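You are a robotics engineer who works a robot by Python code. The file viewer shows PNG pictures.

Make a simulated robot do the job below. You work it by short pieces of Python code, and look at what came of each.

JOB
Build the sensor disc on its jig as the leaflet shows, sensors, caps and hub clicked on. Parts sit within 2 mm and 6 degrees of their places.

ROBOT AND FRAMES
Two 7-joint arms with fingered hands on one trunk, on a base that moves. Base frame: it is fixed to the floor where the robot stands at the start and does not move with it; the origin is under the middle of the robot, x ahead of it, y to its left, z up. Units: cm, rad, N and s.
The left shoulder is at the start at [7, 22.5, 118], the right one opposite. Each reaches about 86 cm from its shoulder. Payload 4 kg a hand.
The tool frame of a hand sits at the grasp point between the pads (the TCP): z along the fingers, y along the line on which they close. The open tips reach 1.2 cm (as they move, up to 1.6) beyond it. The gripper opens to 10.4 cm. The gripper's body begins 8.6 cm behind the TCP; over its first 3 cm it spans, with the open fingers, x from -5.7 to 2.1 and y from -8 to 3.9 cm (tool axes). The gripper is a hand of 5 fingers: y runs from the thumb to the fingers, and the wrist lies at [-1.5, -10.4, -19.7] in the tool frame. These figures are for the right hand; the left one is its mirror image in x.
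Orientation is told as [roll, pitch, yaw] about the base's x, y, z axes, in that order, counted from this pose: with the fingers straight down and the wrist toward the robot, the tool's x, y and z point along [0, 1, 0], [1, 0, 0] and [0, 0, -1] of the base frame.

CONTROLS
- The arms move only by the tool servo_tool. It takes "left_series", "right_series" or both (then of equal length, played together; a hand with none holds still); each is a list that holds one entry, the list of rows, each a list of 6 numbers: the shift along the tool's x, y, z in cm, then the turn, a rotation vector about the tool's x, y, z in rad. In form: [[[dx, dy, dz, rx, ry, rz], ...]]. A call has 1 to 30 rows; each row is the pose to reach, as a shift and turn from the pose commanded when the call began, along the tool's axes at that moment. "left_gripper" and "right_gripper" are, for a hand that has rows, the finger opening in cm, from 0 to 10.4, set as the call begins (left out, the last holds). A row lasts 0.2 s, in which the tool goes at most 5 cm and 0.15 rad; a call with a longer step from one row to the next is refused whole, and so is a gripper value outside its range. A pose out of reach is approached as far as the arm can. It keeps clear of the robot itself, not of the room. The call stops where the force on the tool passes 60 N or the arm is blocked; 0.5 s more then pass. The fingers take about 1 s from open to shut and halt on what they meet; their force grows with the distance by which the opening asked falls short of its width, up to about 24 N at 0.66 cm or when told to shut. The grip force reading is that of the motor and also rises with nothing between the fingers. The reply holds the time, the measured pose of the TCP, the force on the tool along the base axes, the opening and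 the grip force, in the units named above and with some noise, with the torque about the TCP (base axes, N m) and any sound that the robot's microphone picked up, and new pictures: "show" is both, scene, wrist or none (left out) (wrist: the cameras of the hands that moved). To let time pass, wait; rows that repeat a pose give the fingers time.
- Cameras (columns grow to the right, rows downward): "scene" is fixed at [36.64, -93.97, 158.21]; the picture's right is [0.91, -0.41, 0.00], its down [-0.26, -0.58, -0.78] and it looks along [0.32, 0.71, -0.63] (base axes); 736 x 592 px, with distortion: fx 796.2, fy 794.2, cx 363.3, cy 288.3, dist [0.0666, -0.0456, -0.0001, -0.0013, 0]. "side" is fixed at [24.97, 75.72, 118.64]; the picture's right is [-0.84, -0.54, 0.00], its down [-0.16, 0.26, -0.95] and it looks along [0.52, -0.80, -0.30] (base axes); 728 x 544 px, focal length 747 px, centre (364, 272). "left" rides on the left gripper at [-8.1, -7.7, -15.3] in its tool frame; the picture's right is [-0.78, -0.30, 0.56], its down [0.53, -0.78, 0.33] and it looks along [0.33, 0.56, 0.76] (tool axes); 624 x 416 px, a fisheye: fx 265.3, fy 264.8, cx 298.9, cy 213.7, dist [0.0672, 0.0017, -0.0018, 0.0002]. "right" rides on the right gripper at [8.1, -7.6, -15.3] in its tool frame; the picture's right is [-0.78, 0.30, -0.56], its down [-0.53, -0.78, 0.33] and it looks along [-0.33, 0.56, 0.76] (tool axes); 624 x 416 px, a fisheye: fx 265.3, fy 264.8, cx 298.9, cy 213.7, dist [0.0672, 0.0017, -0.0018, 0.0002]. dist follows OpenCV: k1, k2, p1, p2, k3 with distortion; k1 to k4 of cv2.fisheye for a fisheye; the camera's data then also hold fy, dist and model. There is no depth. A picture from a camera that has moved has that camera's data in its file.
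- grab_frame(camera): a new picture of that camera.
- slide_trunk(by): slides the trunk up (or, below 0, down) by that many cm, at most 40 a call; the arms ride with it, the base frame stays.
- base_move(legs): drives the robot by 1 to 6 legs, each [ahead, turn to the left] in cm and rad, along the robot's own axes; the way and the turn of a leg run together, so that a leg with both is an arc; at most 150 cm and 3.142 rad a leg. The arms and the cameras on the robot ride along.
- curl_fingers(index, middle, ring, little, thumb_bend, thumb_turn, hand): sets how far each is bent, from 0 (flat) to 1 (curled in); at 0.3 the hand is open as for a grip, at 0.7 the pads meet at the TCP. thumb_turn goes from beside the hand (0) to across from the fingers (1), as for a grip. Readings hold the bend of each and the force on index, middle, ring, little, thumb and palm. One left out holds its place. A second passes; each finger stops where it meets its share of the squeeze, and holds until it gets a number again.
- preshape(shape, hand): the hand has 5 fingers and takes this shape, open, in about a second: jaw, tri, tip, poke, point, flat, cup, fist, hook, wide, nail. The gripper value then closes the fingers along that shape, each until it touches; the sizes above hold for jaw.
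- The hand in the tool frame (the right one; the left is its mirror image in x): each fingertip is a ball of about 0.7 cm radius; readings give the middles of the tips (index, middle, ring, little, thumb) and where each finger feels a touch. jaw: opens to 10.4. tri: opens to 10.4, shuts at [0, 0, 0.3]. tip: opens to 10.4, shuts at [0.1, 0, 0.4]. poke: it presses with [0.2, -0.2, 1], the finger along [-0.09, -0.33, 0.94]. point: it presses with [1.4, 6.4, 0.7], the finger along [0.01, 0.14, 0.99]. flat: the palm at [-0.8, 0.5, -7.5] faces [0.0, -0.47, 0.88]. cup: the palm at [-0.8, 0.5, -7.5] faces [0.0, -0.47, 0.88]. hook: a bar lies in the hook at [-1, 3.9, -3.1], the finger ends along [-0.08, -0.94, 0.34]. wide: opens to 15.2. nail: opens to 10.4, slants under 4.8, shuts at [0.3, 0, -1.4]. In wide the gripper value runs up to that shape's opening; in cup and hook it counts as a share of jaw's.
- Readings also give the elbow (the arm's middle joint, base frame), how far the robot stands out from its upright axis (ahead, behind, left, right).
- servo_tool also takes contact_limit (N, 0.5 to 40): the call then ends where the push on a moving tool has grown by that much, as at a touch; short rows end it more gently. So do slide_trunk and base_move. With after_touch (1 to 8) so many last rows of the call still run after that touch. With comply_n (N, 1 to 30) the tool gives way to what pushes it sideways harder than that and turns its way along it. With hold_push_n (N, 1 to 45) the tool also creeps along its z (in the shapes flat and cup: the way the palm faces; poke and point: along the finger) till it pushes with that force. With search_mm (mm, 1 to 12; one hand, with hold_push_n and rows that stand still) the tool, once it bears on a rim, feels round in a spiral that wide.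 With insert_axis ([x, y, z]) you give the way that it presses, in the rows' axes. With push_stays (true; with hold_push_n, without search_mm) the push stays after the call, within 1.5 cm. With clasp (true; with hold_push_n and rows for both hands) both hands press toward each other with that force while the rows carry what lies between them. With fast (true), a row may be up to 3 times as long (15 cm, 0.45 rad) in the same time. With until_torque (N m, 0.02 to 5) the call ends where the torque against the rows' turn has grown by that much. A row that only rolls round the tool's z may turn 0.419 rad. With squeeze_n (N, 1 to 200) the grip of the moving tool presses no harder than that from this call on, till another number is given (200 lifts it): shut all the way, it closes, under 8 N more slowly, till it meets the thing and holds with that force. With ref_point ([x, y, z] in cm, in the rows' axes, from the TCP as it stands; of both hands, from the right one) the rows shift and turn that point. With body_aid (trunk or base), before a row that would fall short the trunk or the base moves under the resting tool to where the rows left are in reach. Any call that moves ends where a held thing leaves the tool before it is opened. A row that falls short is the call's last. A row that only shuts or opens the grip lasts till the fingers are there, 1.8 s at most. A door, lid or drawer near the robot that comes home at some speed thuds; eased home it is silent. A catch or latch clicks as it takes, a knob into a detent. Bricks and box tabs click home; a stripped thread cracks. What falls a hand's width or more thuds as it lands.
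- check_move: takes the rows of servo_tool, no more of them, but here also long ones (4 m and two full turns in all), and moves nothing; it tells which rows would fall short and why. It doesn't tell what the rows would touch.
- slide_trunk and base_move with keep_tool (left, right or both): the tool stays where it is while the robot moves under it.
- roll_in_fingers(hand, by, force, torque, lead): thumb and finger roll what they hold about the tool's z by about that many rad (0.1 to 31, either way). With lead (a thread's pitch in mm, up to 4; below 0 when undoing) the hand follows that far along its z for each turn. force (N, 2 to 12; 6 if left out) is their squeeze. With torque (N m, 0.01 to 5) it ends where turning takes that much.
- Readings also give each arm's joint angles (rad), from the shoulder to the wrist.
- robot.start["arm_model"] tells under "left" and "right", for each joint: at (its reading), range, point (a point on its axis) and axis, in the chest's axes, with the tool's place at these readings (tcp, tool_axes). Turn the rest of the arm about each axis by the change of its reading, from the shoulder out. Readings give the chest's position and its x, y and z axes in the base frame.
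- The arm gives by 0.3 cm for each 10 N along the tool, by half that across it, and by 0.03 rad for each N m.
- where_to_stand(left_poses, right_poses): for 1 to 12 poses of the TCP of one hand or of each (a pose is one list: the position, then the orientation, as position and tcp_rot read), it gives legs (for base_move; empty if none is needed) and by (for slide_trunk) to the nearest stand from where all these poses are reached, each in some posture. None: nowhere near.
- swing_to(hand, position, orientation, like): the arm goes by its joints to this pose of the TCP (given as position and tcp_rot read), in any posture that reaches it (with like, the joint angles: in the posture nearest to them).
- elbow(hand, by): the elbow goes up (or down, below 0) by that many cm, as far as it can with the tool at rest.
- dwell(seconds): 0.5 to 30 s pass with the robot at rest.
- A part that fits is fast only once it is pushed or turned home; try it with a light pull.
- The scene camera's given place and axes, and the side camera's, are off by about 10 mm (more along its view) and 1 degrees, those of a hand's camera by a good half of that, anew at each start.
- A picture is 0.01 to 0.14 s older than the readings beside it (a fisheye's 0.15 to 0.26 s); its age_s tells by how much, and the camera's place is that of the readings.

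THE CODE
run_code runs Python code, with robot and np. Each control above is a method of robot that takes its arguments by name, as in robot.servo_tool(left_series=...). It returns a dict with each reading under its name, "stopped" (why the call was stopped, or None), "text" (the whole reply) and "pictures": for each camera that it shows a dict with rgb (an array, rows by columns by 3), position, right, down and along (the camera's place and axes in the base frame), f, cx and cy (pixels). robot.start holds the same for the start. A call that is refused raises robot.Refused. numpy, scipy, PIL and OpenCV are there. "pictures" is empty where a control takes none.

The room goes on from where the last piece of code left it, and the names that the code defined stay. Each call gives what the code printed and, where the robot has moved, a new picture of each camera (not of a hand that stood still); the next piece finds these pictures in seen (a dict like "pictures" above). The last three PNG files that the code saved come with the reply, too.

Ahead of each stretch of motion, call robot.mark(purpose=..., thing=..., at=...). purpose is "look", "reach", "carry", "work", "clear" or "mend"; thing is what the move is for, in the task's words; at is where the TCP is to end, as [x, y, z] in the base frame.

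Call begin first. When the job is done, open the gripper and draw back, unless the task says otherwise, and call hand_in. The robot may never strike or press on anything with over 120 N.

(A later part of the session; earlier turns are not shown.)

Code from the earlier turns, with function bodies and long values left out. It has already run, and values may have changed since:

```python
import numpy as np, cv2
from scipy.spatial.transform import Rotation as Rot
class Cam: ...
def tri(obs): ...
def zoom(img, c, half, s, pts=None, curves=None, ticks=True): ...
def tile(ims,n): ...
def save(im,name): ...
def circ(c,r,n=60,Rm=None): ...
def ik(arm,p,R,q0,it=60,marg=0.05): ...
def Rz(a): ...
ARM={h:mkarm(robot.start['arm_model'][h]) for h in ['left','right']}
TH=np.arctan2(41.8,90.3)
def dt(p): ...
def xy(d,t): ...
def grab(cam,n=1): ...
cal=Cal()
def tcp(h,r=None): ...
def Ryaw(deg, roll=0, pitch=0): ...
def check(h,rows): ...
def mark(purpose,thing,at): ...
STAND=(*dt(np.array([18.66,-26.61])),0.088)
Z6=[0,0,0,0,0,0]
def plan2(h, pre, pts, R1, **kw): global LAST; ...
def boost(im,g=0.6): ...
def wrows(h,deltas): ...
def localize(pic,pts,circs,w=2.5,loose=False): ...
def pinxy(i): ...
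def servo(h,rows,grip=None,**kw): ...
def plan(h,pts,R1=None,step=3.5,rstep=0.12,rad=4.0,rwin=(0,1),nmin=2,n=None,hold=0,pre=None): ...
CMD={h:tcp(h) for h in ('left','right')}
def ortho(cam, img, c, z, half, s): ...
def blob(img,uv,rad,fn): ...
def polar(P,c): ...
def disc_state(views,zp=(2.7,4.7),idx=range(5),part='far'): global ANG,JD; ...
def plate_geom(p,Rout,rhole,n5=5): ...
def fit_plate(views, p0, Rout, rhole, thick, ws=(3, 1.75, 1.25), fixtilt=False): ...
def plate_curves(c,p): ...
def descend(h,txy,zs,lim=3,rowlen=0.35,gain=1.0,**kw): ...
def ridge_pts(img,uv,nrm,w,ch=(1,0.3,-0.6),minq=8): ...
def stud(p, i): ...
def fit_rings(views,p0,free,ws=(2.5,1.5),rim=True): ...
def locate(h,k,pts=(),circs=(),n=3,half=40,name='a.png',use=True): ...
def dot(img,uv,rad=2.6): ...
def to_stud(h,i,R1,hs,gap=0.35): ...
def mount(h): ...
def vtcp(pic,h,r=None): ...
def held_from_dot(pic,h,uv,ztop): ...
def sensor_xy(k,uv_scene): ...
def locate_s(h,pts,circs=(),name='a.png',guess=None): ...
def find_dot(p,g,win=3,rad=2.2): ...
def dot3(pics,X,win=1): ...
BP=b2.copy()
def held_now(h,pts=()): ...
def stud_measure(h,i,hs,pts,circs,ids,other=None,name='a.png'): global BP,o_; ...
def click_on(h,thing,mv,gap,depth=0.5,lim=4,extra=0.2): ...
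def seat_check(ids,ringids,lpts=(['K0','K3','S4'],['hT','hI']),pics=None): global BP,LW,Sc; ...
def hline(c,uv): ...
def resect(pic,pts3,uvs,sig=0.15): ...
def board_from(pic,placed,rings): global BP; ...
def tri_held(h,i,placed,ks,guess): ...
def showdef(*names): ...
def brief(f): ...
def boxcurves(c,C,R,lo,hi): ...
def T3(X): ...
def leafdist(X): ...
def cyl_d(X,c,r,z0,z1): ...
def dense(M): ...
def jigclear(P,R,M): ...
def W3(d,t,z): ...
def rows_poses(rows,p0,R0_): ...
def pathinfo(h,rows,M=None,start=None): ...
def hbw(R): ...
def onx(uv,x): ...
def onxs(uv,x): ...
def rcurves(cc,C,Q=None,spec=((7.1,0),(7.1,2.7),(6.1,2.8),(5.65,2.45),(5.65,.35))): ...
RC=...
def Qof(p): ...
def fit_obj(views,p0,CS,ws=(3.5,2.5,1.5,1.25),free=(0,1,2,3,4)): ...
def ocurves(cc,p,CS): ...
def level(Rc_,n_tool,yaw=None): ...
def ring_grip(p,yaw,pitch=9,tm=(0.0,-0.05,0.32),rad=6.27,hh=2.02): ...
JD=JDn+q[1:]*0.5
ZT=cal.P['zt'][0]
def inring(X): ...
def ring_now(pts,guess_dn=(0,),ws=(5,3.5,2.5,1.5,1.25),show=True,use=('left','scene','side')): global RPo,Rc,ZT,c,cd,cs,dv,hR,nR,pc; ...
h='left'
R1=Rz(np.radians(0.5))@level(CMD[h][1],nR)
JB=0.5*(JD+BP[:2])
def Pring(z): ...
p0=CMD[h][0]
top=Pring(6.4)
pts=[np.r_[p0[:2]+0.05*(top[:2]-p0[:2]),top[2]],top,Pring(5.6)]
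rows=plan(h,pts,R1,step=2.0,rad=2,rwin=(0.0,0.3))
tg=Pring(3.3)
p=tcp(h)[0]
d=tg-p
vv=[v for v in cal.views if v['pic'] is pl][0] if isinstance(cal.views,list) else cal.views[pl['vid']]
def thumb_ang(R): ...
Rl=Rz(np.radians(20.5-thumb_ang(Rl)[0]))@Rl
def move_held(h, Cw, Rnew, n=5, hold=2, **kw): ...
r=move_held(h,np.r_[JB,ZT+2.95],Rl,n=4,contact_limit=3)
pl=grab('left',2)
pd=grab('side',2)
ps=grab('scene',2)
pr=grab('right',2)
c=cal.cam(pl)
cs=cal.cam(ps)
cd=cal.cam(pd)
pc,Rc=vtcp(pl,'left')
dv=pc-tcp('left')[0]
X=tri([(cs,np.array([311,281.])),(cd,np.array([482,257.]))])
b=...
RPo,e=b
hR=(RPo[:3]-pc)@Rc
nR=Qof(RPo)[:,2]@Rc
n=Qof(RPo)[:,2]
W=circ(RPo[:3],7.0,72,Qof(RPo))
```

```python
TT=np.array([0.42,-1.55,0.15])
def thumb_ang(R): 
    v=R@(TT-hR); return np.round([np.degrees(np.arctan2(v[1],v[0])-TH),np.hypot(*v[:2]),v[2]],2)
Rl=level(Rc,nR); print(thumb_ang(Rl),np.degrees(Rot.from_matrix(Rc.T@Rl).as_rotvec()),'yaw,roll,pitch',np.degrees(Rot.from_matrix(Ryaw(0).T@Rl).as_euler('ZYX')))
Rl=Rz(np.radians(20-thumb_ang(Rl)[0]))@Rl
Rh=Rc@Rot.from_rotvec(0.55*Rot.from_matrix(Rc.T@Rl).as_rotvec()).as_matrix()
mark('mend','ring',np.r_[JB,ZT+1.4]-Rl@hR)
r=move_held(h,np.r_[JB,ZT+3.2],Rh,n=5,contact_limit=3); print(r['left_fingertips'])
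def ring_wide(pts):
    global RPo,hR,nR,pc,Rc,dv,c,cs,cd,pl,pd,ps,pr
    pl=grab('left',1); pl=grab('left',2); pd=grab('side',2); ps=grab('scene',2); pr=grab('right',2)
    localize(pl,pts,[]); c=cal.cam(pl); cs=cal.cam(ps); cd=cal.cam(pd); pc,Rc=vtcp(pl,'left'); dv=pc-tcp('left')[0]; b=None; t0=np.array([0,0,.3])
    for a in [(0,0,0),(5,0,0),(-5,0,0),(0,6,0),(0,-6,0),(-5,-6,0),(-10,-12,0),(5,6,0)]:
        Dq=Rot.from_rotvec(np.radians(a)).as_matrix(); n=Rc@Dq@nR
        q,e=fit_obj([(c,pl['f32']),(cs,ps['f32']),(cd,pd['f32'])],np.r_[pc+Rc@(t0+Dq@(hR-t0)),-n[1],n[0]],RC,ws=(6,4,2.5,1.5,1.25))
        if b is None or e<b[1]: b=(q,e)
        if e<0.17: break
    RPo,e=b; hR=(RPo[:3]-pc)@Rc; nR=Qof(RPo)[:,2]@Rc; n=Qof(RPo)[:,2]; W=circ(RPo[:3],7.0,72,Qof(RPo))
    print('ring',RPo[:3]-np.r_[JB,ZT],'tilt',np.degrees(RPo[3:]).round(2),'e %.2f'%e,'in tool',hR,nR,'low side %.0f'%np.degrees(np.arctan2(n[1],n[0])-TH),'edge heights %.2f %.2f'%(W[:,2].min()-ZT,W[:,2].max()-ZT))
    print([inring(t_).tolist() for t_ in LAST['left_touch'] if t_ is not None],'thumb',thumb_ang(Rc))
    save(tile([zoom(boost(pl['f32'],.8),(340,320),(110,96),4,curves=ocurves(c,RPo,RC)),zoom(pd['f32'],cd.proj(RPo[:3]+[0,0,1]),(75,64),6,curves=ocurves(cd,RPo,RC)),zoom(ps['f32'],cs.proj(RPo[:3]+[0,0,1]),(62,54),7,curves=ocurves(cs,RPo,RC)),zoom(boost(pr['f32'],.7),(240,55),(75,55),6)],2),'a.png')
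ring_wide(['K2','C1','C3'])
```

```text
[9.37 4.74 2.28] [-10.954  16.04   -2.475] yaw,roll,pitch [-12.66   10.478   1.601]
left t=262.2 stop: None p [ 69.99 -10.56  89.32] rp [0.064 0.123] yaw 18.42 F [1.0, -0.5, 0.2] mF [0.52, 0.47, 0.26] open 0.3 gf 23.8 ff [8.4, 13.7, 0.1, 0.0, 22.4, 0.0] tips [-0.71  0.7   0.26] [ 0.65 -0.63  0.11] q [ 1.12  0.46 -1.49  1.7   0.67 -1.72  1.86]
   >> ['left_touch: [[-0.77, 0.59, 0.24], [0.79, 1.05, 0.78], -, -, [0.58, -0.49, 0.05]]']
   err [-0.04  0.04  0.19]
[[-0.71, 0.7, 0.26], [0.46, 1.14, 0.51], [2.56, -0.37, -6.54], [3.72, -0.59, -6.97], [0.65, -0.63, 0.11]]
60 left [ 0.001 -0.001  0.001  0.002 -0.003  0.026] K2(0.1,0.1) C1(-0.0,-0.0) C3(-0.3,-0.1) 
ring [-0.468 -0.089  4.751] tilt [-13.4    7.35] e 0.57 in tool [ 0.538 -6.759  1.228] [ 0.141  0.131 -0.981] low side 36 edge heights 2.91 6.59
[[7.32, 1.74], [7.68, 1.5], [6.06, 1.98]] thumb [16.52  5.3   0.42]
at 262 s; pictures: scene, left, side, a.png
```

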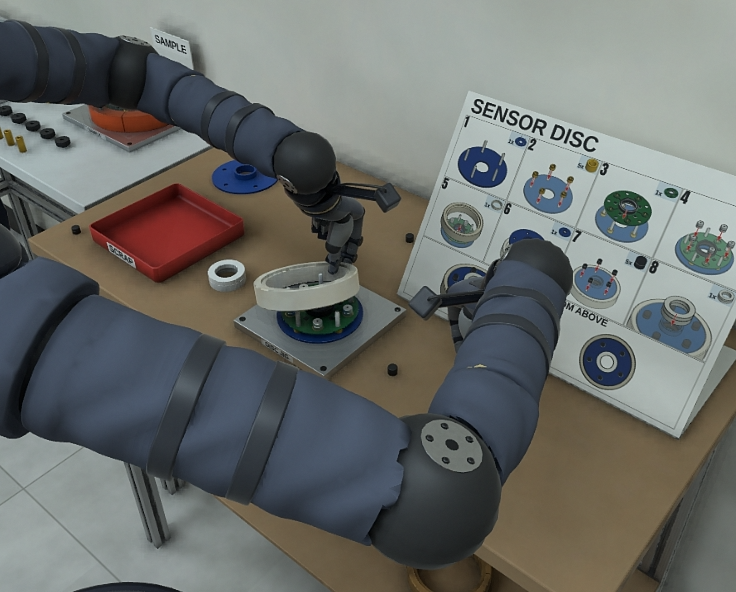

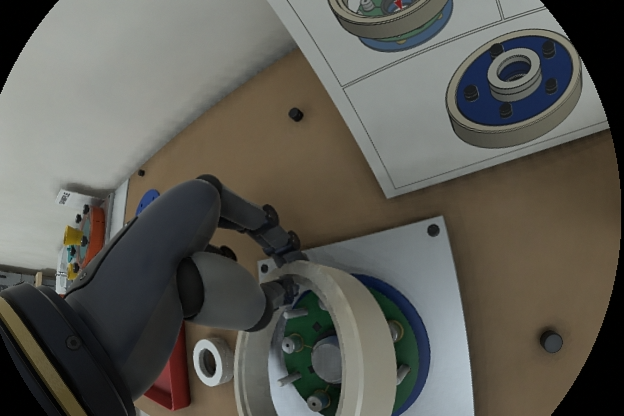

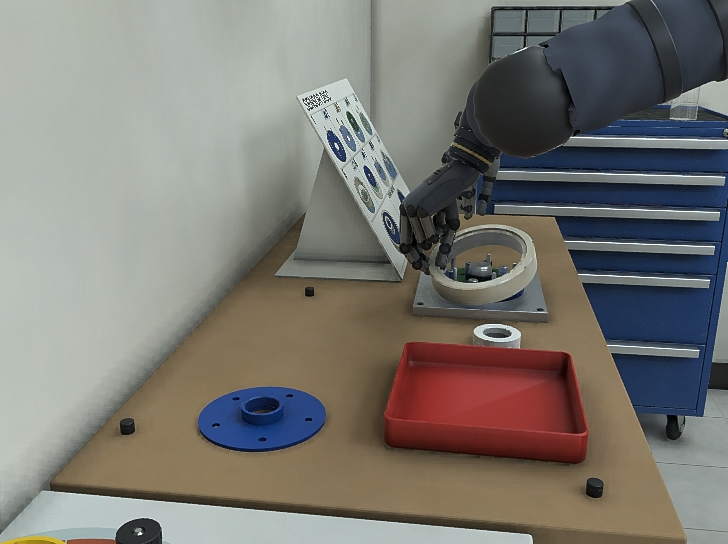

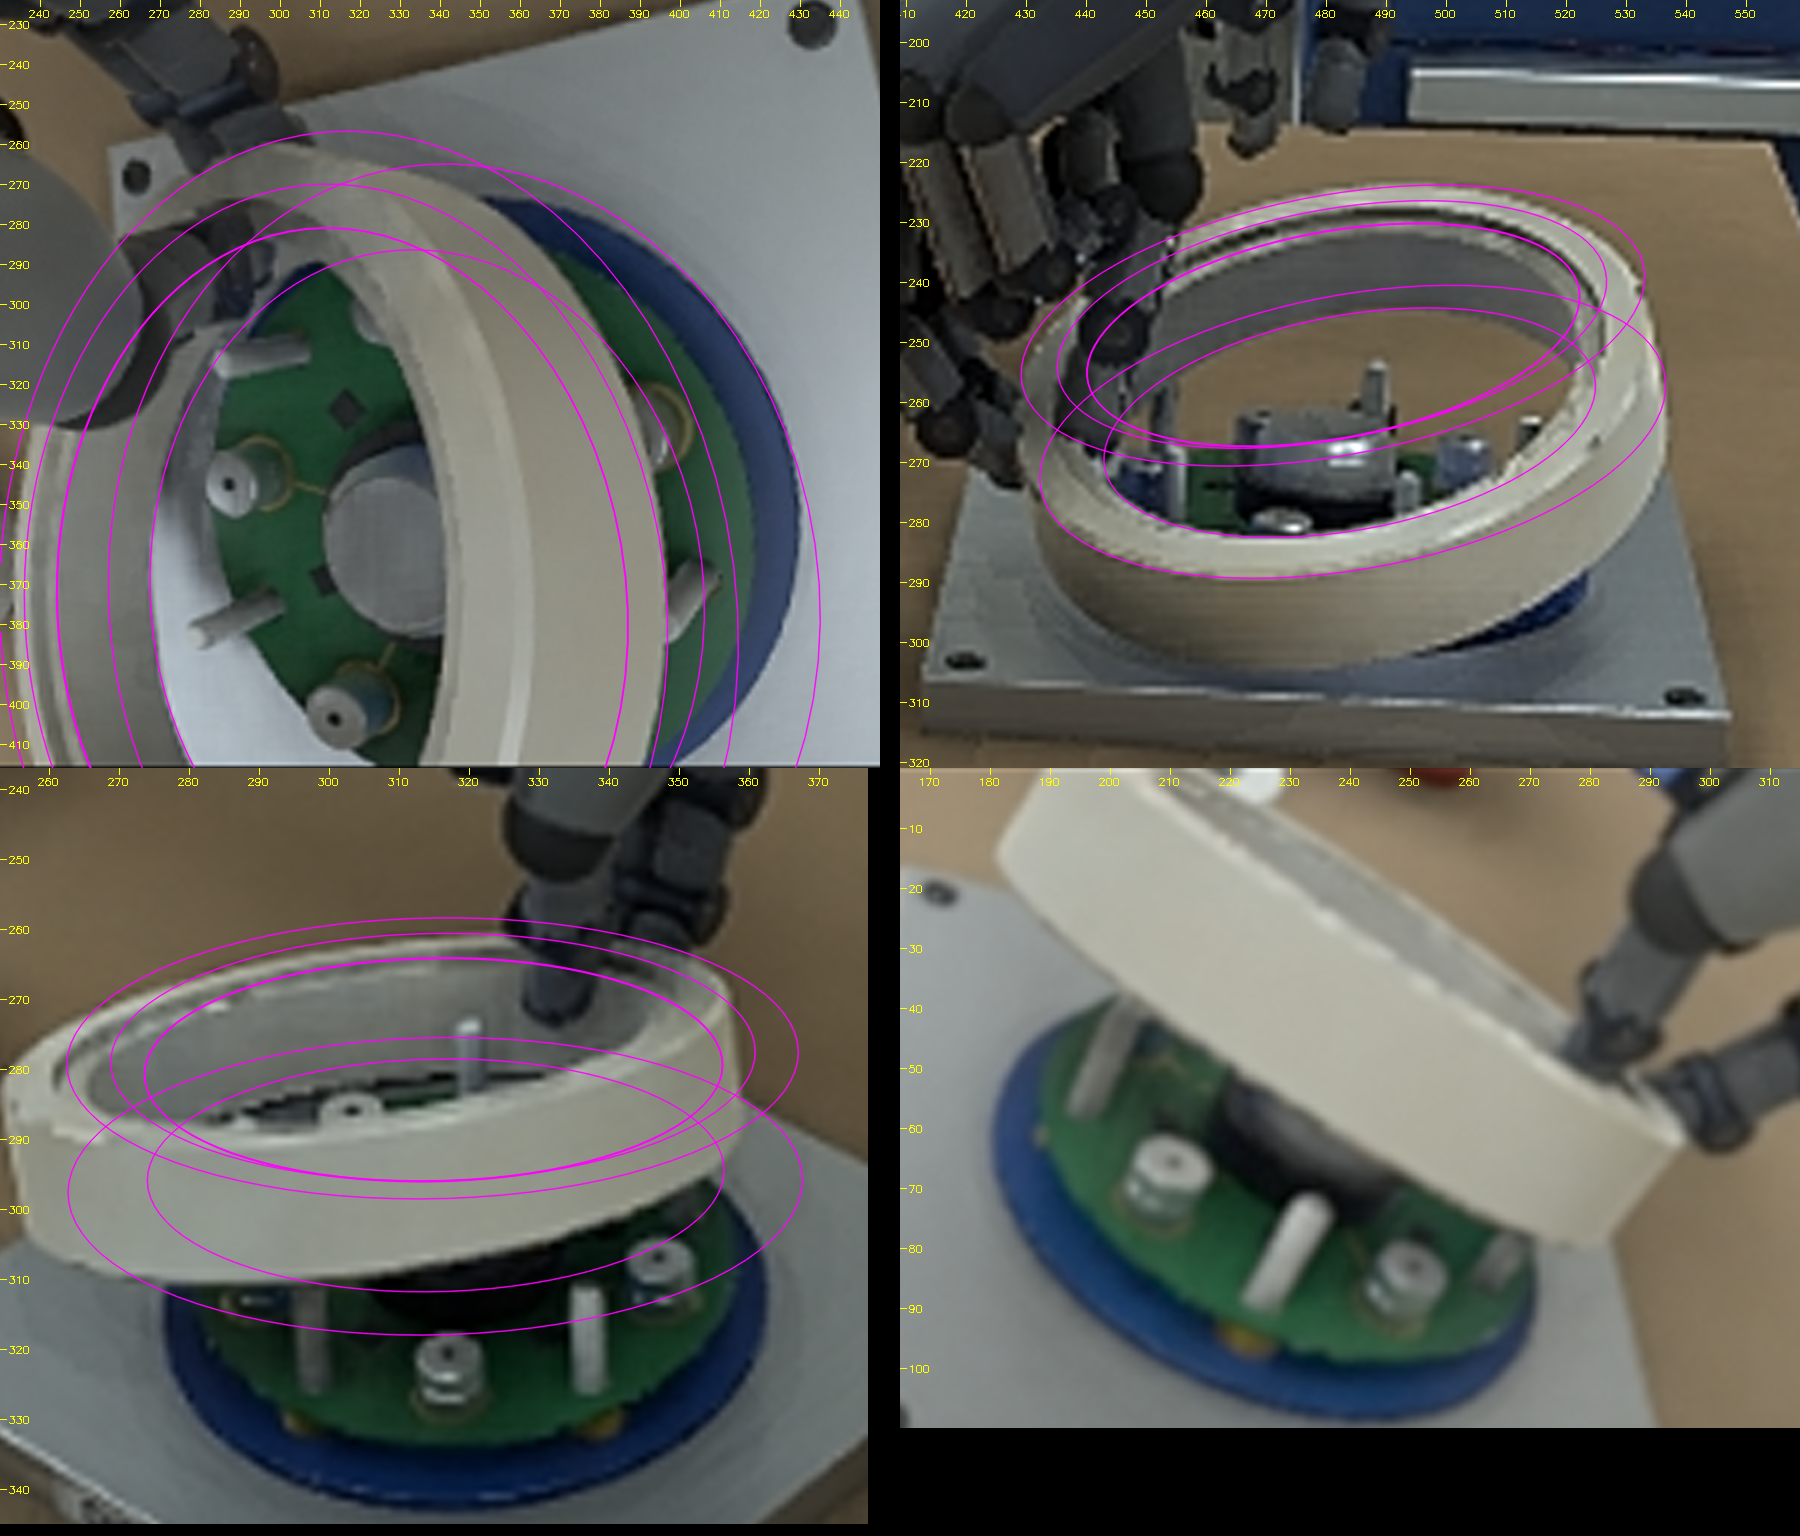

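```python
def ring_global(uvs,uvd,rxs,rys):
    global RPo,hR,nR
    X=tri([(cs,np.array(uvs,float)),(cd,np.array(uvd,float))]); b=None
    for rx in rxs:
      for ry in rys:
        n=Qof([0,0,0,rx,ry])[:,2]
        q,e=fit_obj([(c,pl['f32']),(cs,ps['f32']),(cd,pd['f32'])],np.r_[X-n*2.8,rx,ry],RC,ws=(6,4,2.5,1.5,1.25))
        if b is None or e<b[1]: b=(q,e)
    RPo,e=b; ring_report(e)
def ring_report(e):
    global hR,nR
    hR=(RPo[:3]-pc)@Rc; nR=Qof(RPo)[:,2]@Rc; n=Qof(RPo)[:,2]; W=circ(RPo[:3],7.0,72,Qof(RPo))
    print('ring',RPo[:3]-np.r_[JB,ZT],'dt off',dt(RPo[:2])-dt(JB),'tilt',np.degrees(RPo[3:]).round(2),'e %.2f'%e,'in tool',hR,nR,'low side %.0f'%np.degrees(np.arctan2(n[1],n[0])-TH),'edge heights %.2f %.2f'%(W[:,2].min()-ZT,W[:,2].max()-ZT))
    print([inring(t_).tolist() for t_ in LAST['left_touch'] if t_ is not None],'thumb',thumb_ang(Rc))
    for i in range(5):
        v=(np.r_[pinxy(i),ZT+5.0]-RPo[:3])@Qof(RPo); print(' pin',i,'top in ring: r %.2f z %.2f'%(np.hypot(*v[:2]),v[2]),end=';')
    print()
    save(tile([zoom(boost(pl['f32'],.8),(330,320),(110,96),4,curves=ocurves(c,RPo,RC)),zoom(pd['f32'],cd.proj(RPo[:3]+[0,0,1]),(75,64),6,curves=ocurves(cd,RPo,RC)),zoom(ps['f32'],cs.proj(RPo[:3]+[0,0,1]),(62,54),7,curves=ocurves(cs,RPo,RC)),zoom(boost(pr['f32'],.7),(240,55),(75,55),6)],2),'a.png')
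ring_global((305,275.5),(483.5,255),(-.5,-.42,-.35),(-.1,0,.1))
```

```text
ring [-1.011  1.238  4.269] dt off [-0.397  1.548] tilt [-23.11   3.38] e 0.22 in tool [ 1.847 -6.188  1.724] [ 0.303  0.196 -0.933] low side 57 edge heights 1.49 7.04
[[7.16, 1.92], [7.11, 1.98], [5.62, 2.29]] thumb [0.88 5.02 0.9 ]
 pin 0 top in ring: r 4.39 z -0.76; pin 1 top in ring: r 5.77 z -1.45; pin 2 top in ring: r 5.84 z 0.21; pin 3 top in ring: r 3.74 z 1.92; pin 4 top in ring: r 2.66 z 1.32;
at 262 s; pictures: a.png
```

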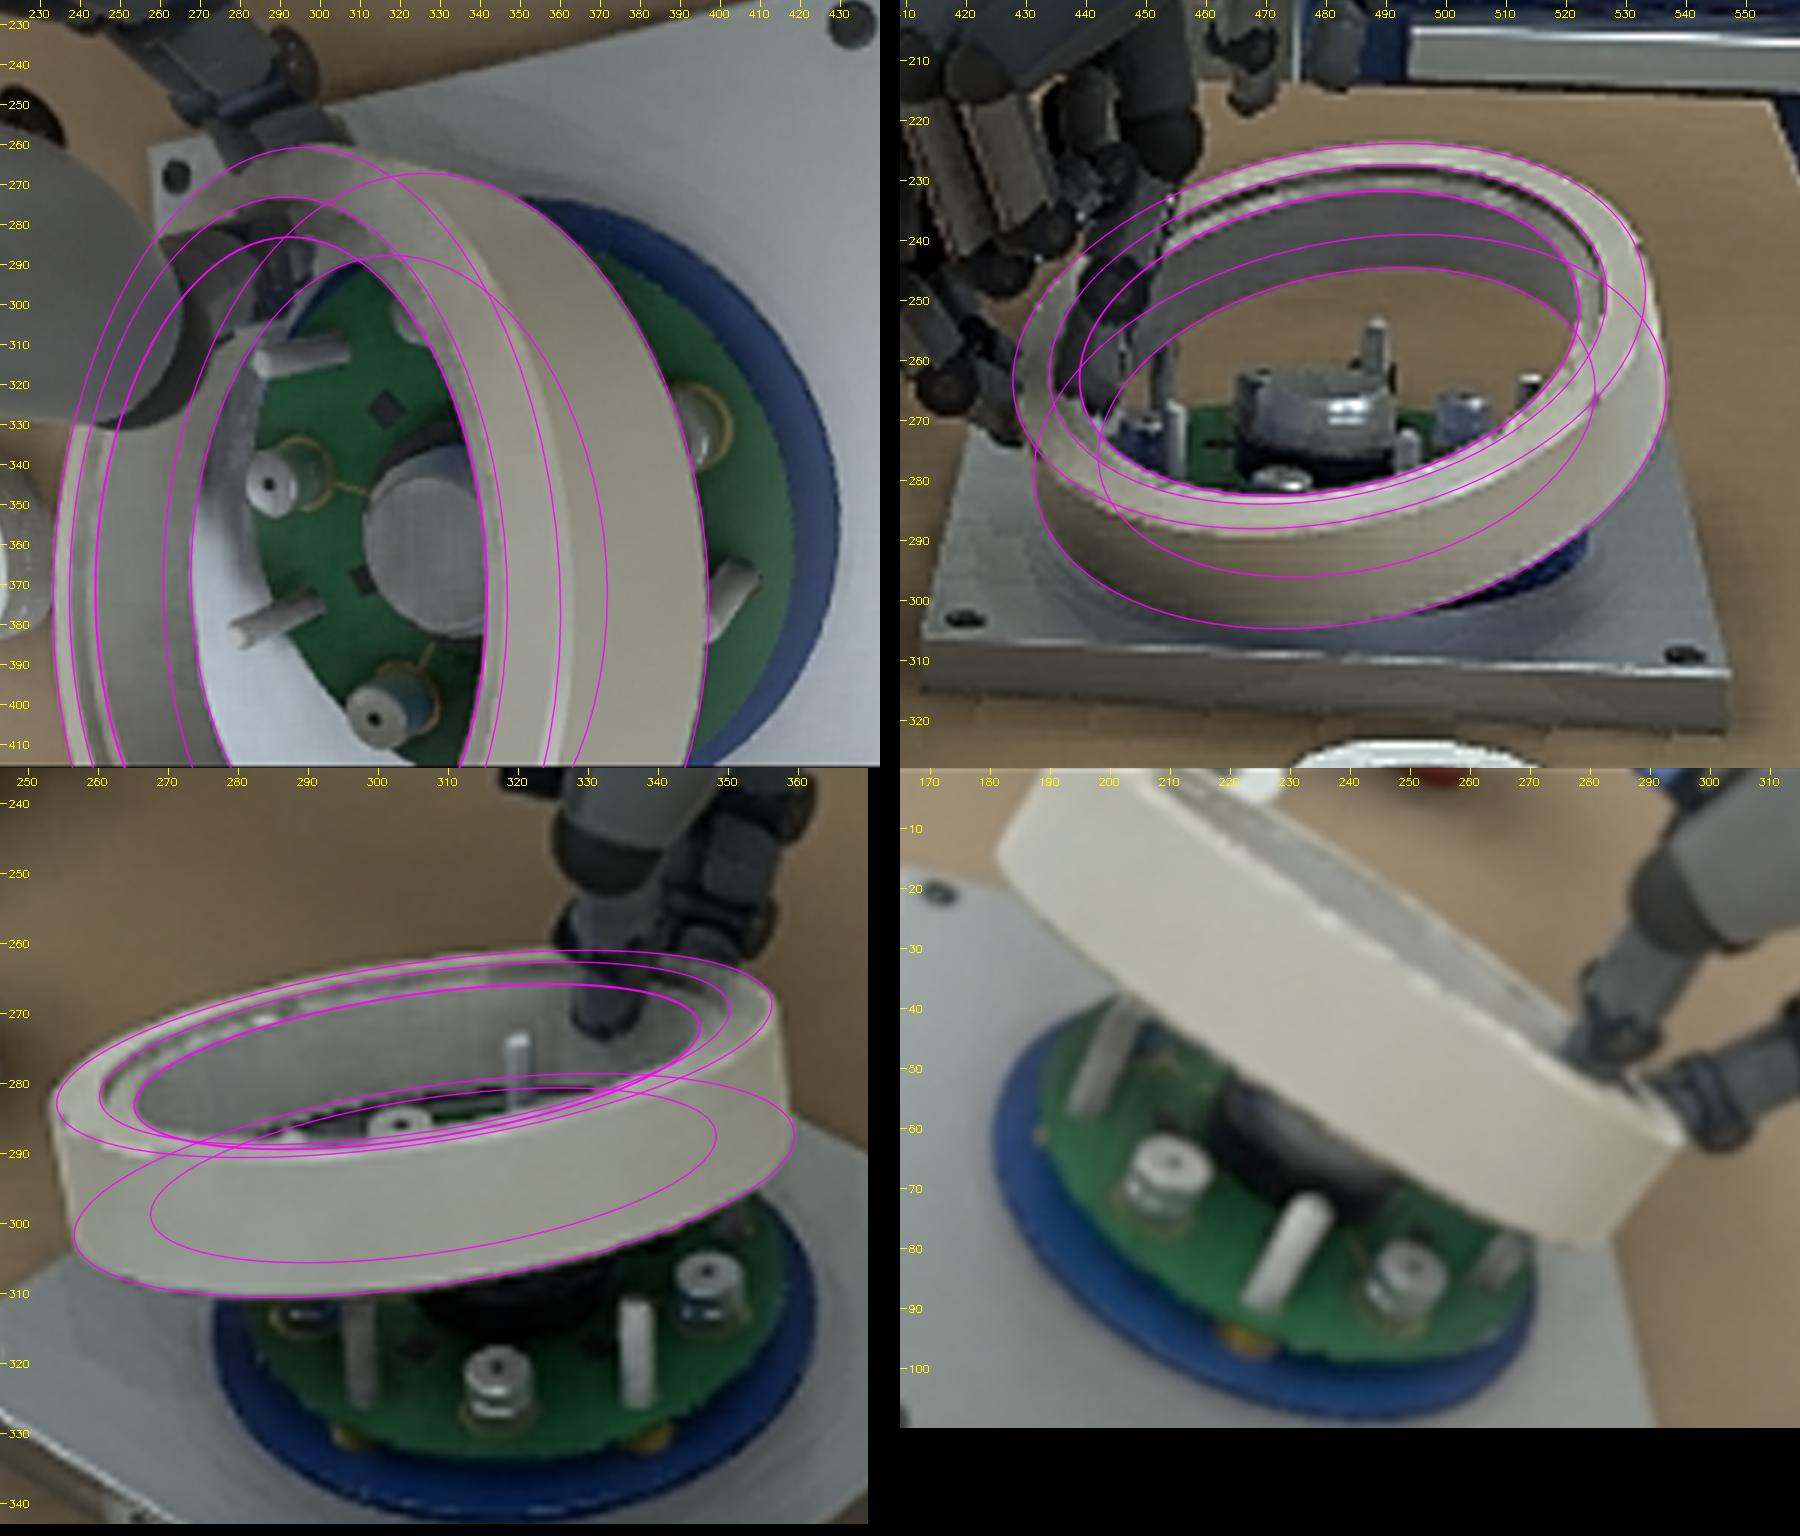

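```python
R1=Ryaw(20,0,12); p0=CMD[h][0]
mark('mend','ring',p0+[0,0,3.3])
rows=plan(h,[p0+[-0.1,0.2,3.3]],R1,n=8,rwin=(0.2,1),hold=3)
r=servo(h,rows,squeeze_n=14); print(r['left_fingertips'])
pl=grab('left',1); pl=grab('left',2); pd=grab('side',2); ps=grab('scene',2); pr=grab('right',2)
save(tile([zoom(boost(pl['f32'],.8),(330,320),(110,96),4),zoom(pd['f32'],(480,245),(75,64),6),zoom(ps['f32'],(315,275),(62,54),7),zoom(boost(pr['f32'],.7),(240,55),(75,55),6)],2),'a.png')
```

```text
left t=264.5 stop: None p [ 69.95 -10.38  92.54] rp [0.    0.205] yaw 20.14 F [1.1, -0.9, -1.2] mF [-0.24, -0.21, -1.79] open 0.32 gf 13.7 ff [3.7, 8.8, 0.1, 0.1, 12.2, 0.1] tips [-0.74  0.73  0.29] [ 0.32 -0.92  0.08] q [ 1.14  0.52 -1.41  1.76  0.78 -1.72  1.87]
   >> ['left_touch: [[-0.69, 0.56, 0.32], [1.05, 0.89, 1.01], -, -, [0.42, -0.68, 0.19]]']
   err [0.03 0.01 0.07]
[[-0.74, 0.73, 0.29], [0.77, 1.0, 0.48], [2.56, -0.37, -6.54], [3.72, -0.59, -6.97], [0.32, -0.92, 0.08]]
at 265 s; pictures: scene, left, side, a.png
```

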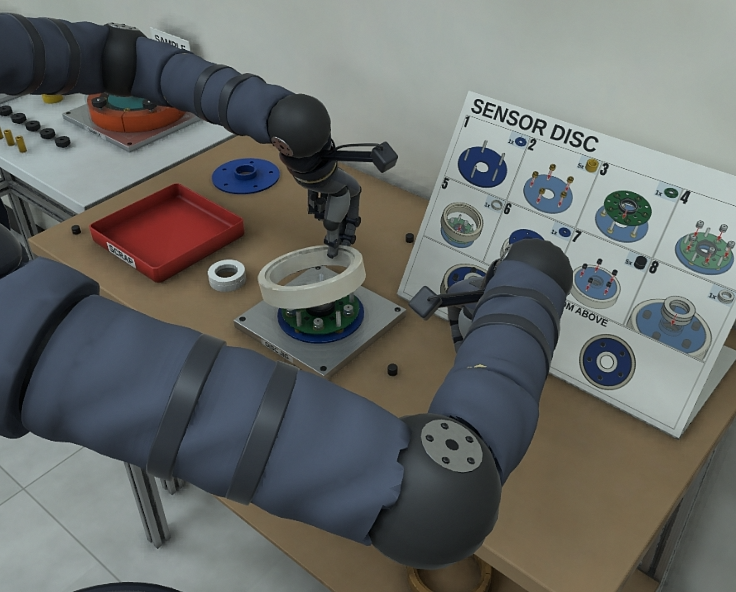

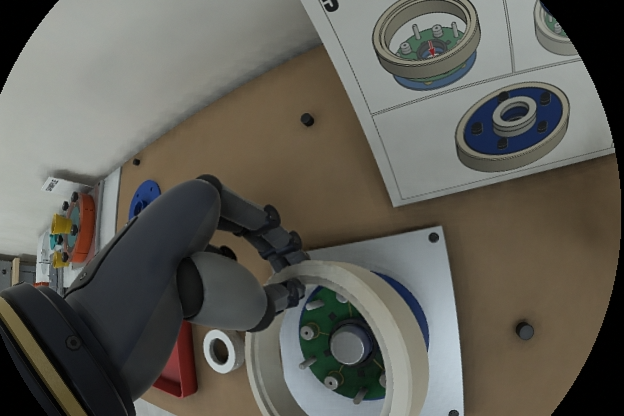

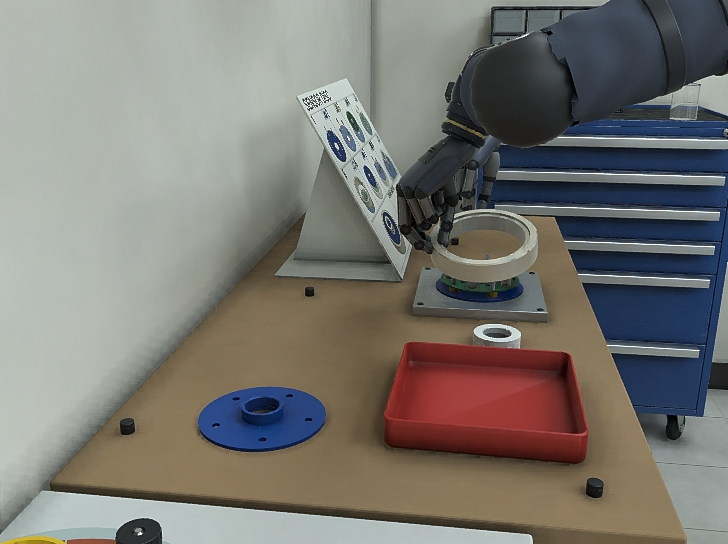

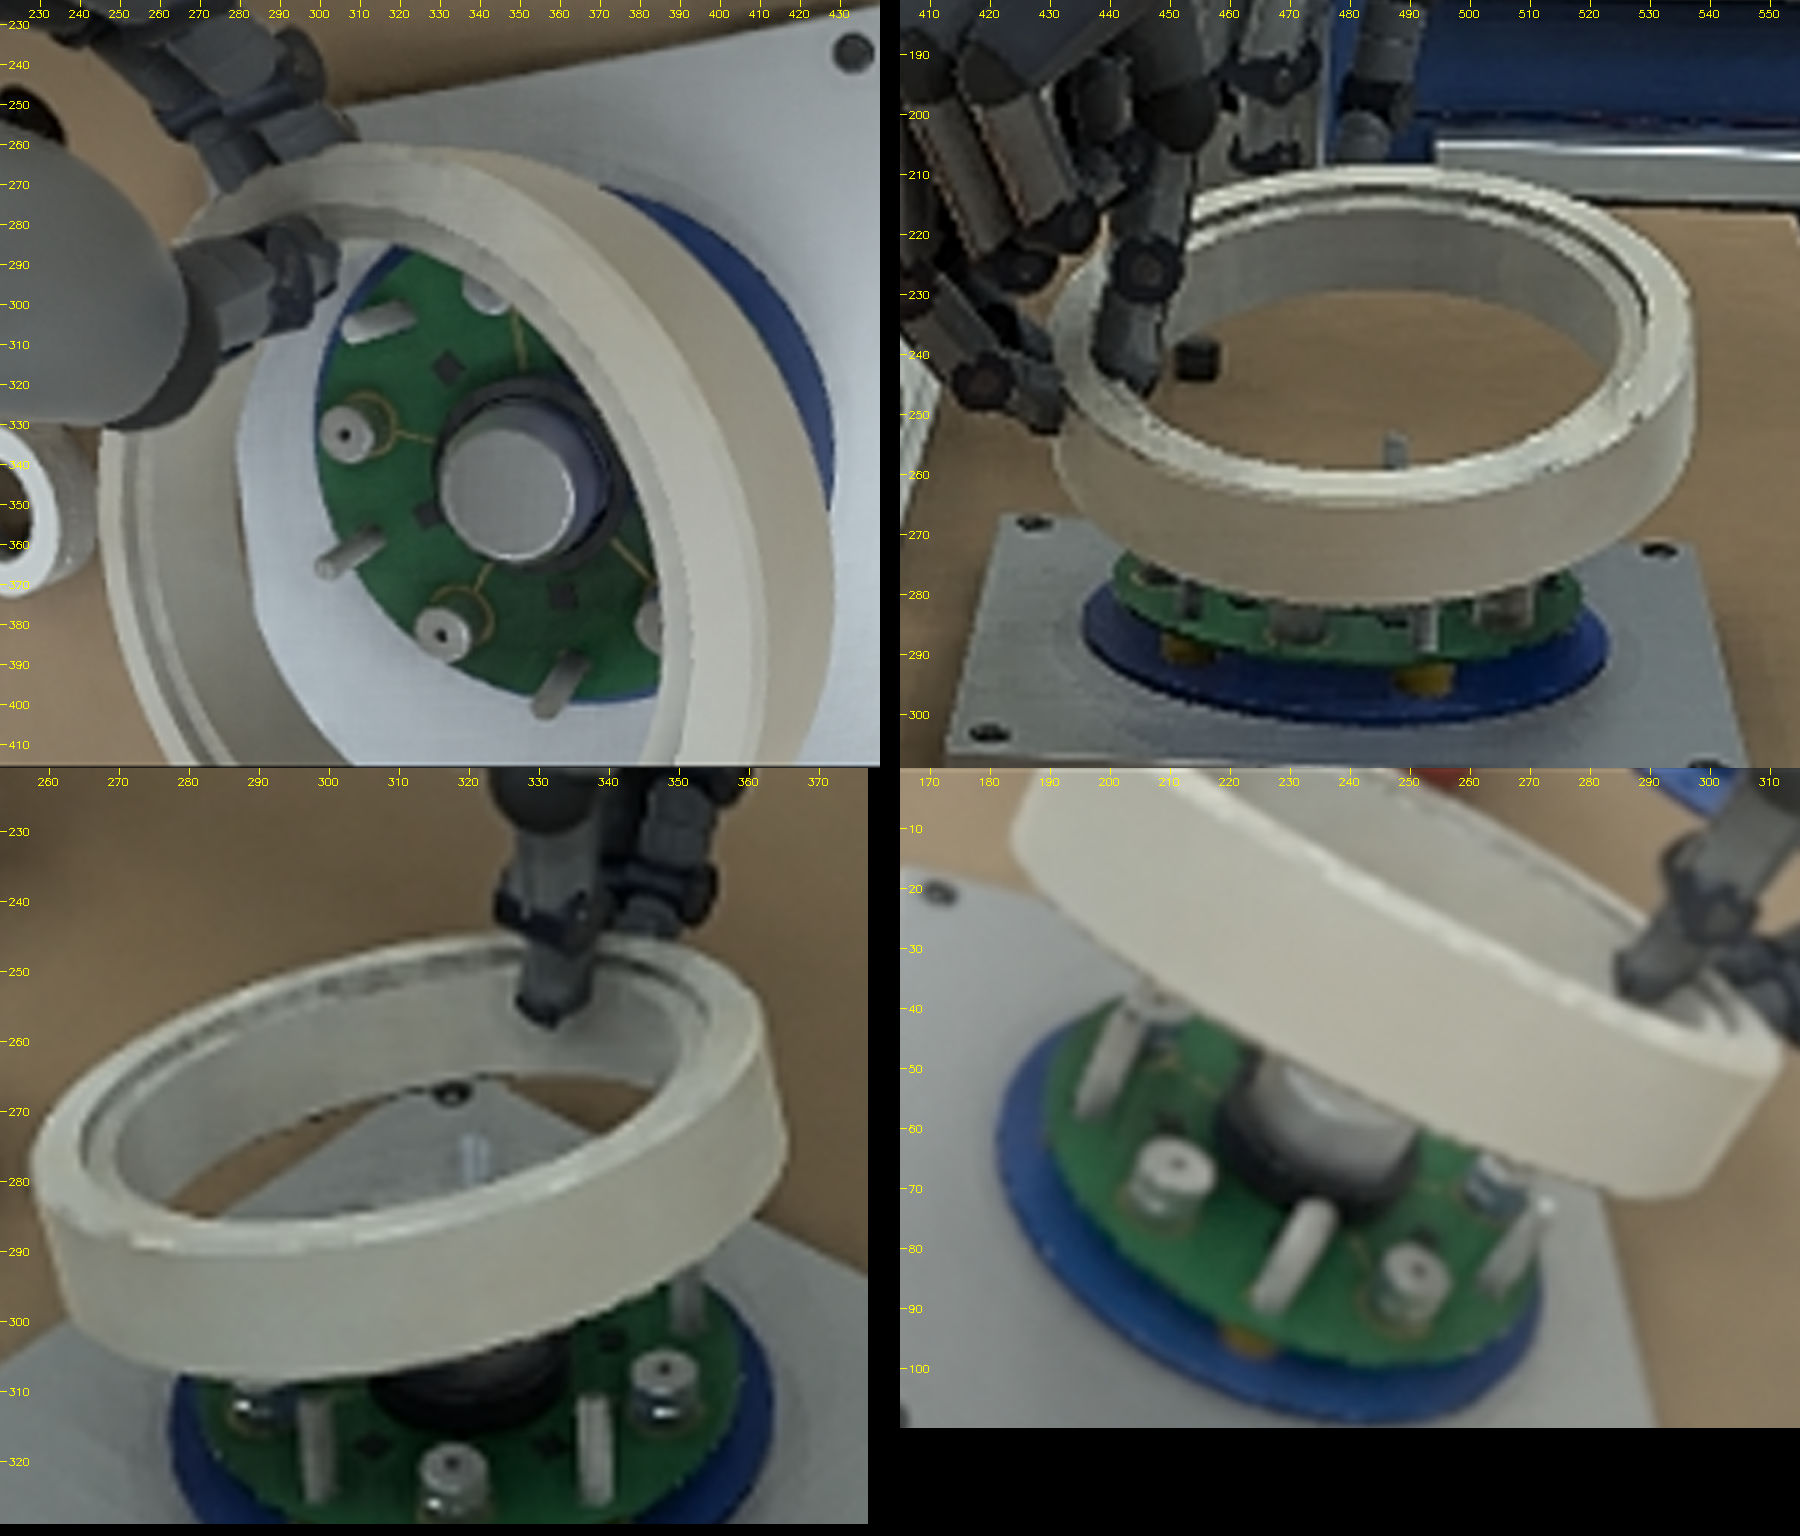

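```python
localize(pl,['K2','C1','C3'],[]); c=cal.cam(pl); cs=cal.cam(ps); cd=cal.cam(pd); pc,Rc=vtcp(pl,'left'); dv=pc-tcp('left')[0]
TT=np.array([0.4,-1.45,0.12])
ring_global((311,267),(484,236.5),(-.35,-.28,-.2),(-.15,-.05,.05))
Rl=level(Rc,nR); print(thumb_ang(Rl),np.degrees(Rot.from_matrix(Rc.T@Rl).as_rotvec()),'yaw,roll,pitch',np.degrees(Rot.from_matrix(Ryaw(0).T@Rl).as_euler('ZYX')))
```

```text
61 left [ 0.002 -0.002  0.001  0.085  0.071 -0.021] K2(0.0,-0.0) C1(-0.3,-0.4) C3(-0.0,-0.1) 
ring [-0.42   0.291  6.564] dt off [-0.259  0.44 ] tilt [-16.72  -3.36] e 0.19 in tool [ 0.86  -6.054  3.068] [ 0.245 -0.036 -0.969] low side 77 edge heights 4.51 8.62
[[7.04, 2.04], [7.02, 1.79], [5.58, 2.49]] thumb [14.87  5.13  1.95]
 pin 0 top in ring: r 4.08 z -1.94; pin 1 top in ring: r 4.17 z -2.91; pin 2 top in ring: r 4.77 z -2.07; pin 3 top in ring: r 4.69 z -0.58; pin 4 top in ring: r 4.24 z -0.50;
[7.78 4.84 2.58] [-9.42  13.922 -2.903] yaw,roll,pitch [-21.231  14.199   2.13 ]
at 265 s; pictures: a.png
```

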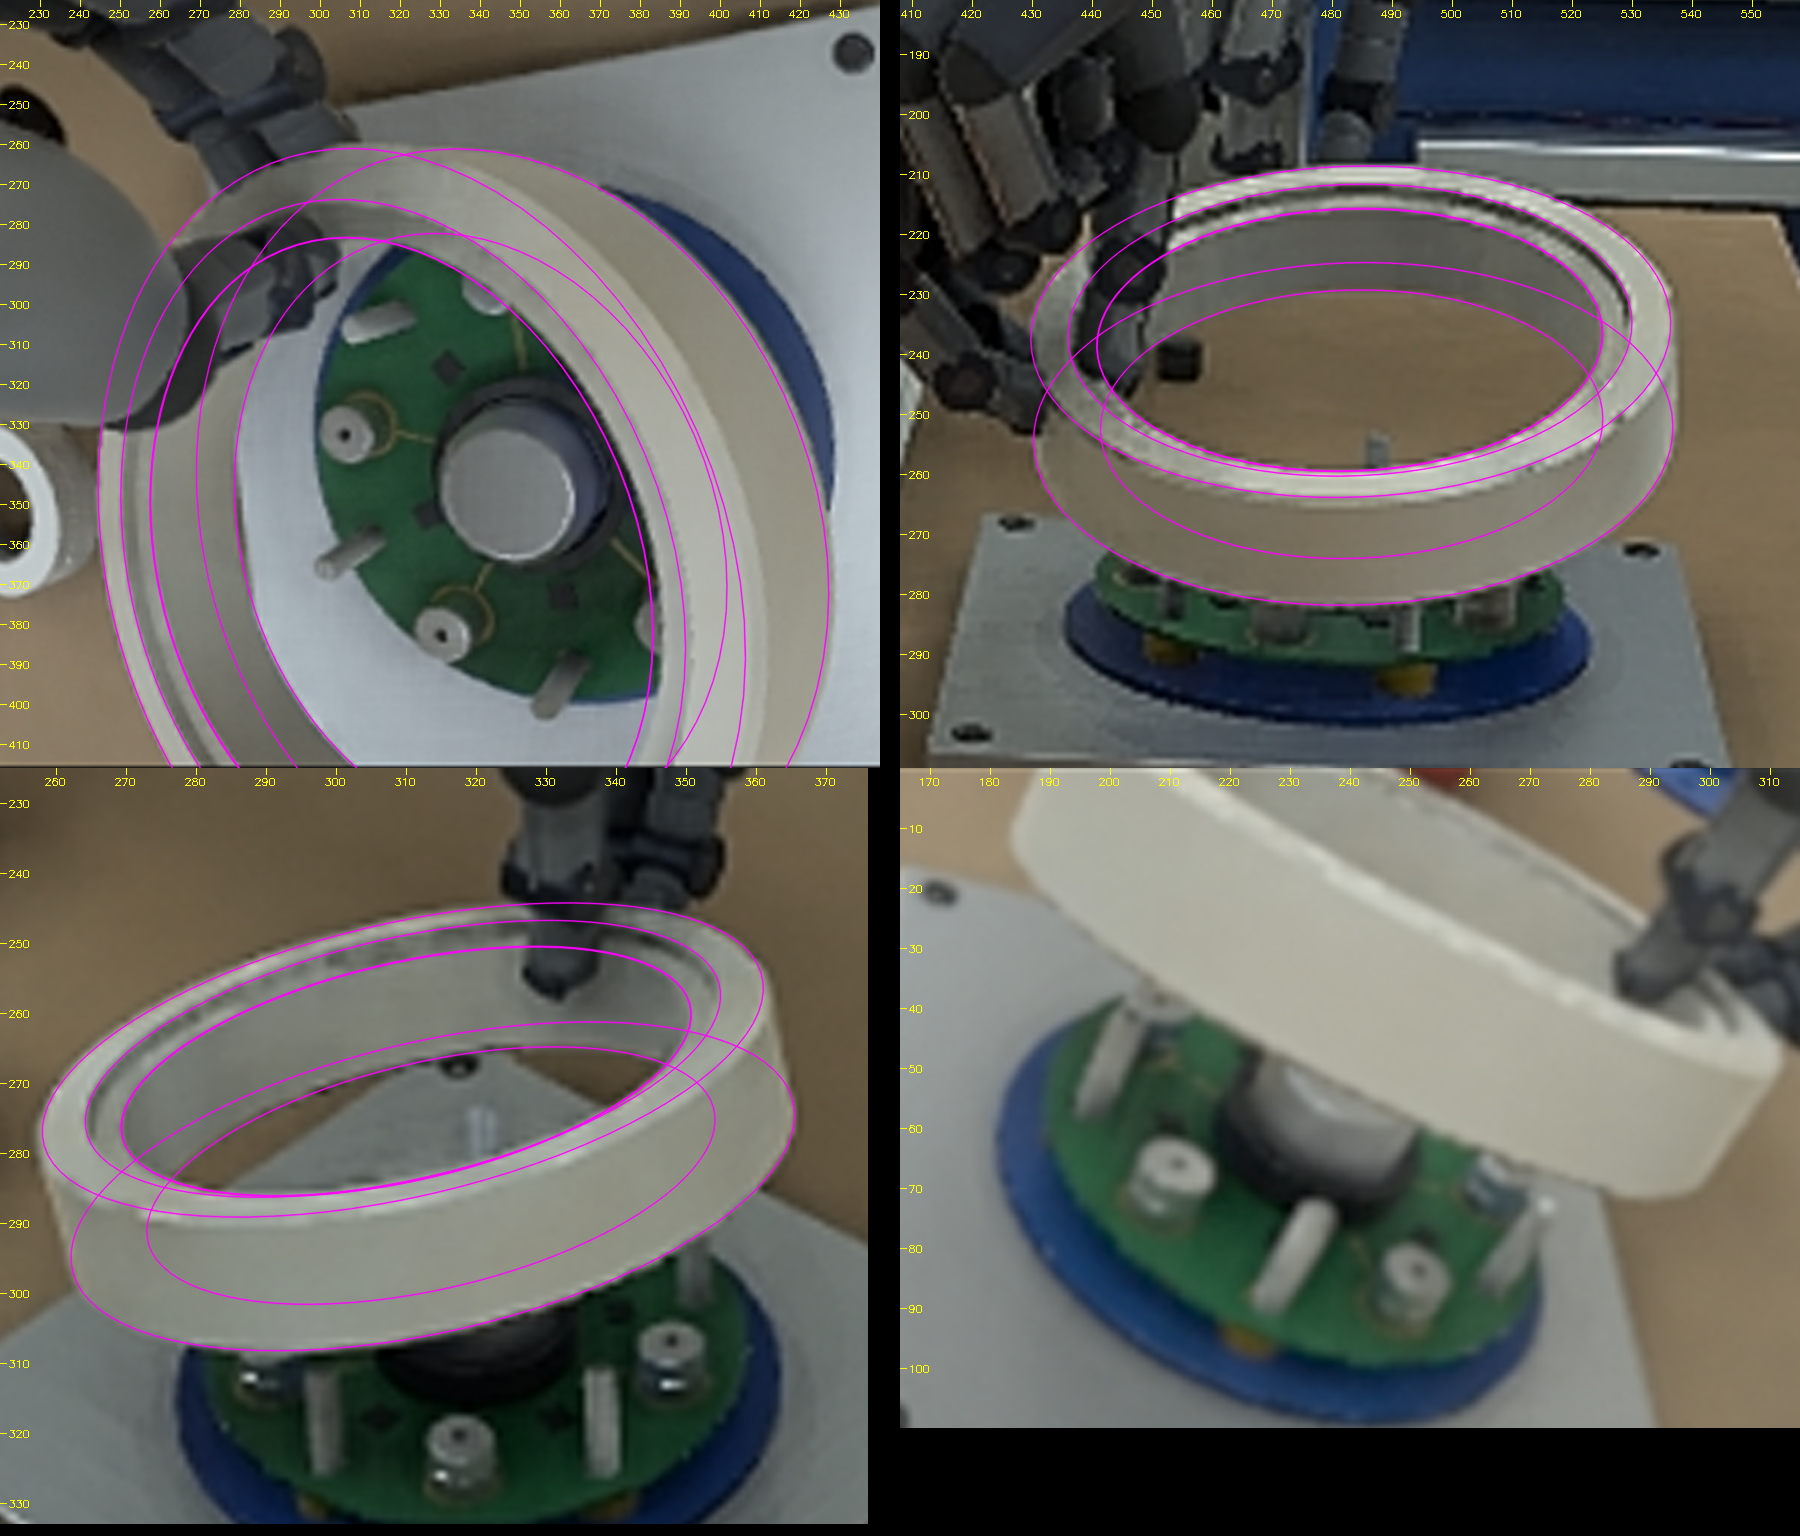

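```python
def held_rows(Cw,Rnew,n=5,hold=2):
    C0=pc+Rc@hR; rv=Rot.from_matrix(Rc.T@Rnew).as_rotvec(); rows=[]
    for i in range(1,n+1):
        f=i/n; f=0.5*f+0.5*(0.5-0.5*np.cos(np.pi*f)); R=Rc@Rot.from_rotvec(rv*f).as_matrix(); P=C0+(Cw-C0)*f-R@hR
        rows.append([*((P-pc)@Rc).round(4).tolist(),*(rv*f).round(4).tolist()])
    return rows+[rows[-1]]*hold
q0=np.array(LAST['left_joint angles'])
for ta in (19,-16):
    Rn=Rz(np.radians(ta-thumb_ang(Rl)[0]))@Rl
    for z in (5.5,1.4):
        P=np.r_[JB,ZT+z]-Rn@hR; d_,t_,hd=STAND; cc=np.r_[xy(d_,t_),126.1]; Rb=Rz(hd)
        q,e=ik(ARM['left'],Rb.T@(P-cc),Rb.T@Rn,q0,it=60,marg=0.02); print(ta,z,q.round(2),round(e,3),'turn',np.degrees(Rot.from_matrix(Rc.T@Rn).magnitude()).round(1))
    print(check('left',held_rows(np.r_[JB,ZT+1.4],Rn,n=8,hold=0)).split('\n')[0])
```

```text
19 5.5 [ 1.23  0.3  -1.55  1.53  0.84 -1.99  2.  ] 0.001 turn 20.4
19 1.4 [ 1.13  0.28 -1.53  1.46  0.73 -1.94  1.97] 0.001 turn 20.4
every row is in reach
-16 5.5 [ 1.24  0.34 -1.6   1.67  0.65 -1.74  1.56] 0.0 turn 29.2
-16 1.4 [ 1.18  0.32 -1.64  1.61  0.6  -1.67  1.58] 0.0 turn 29.2
every row is in reach
at 265 s; pictures: scene, side
```

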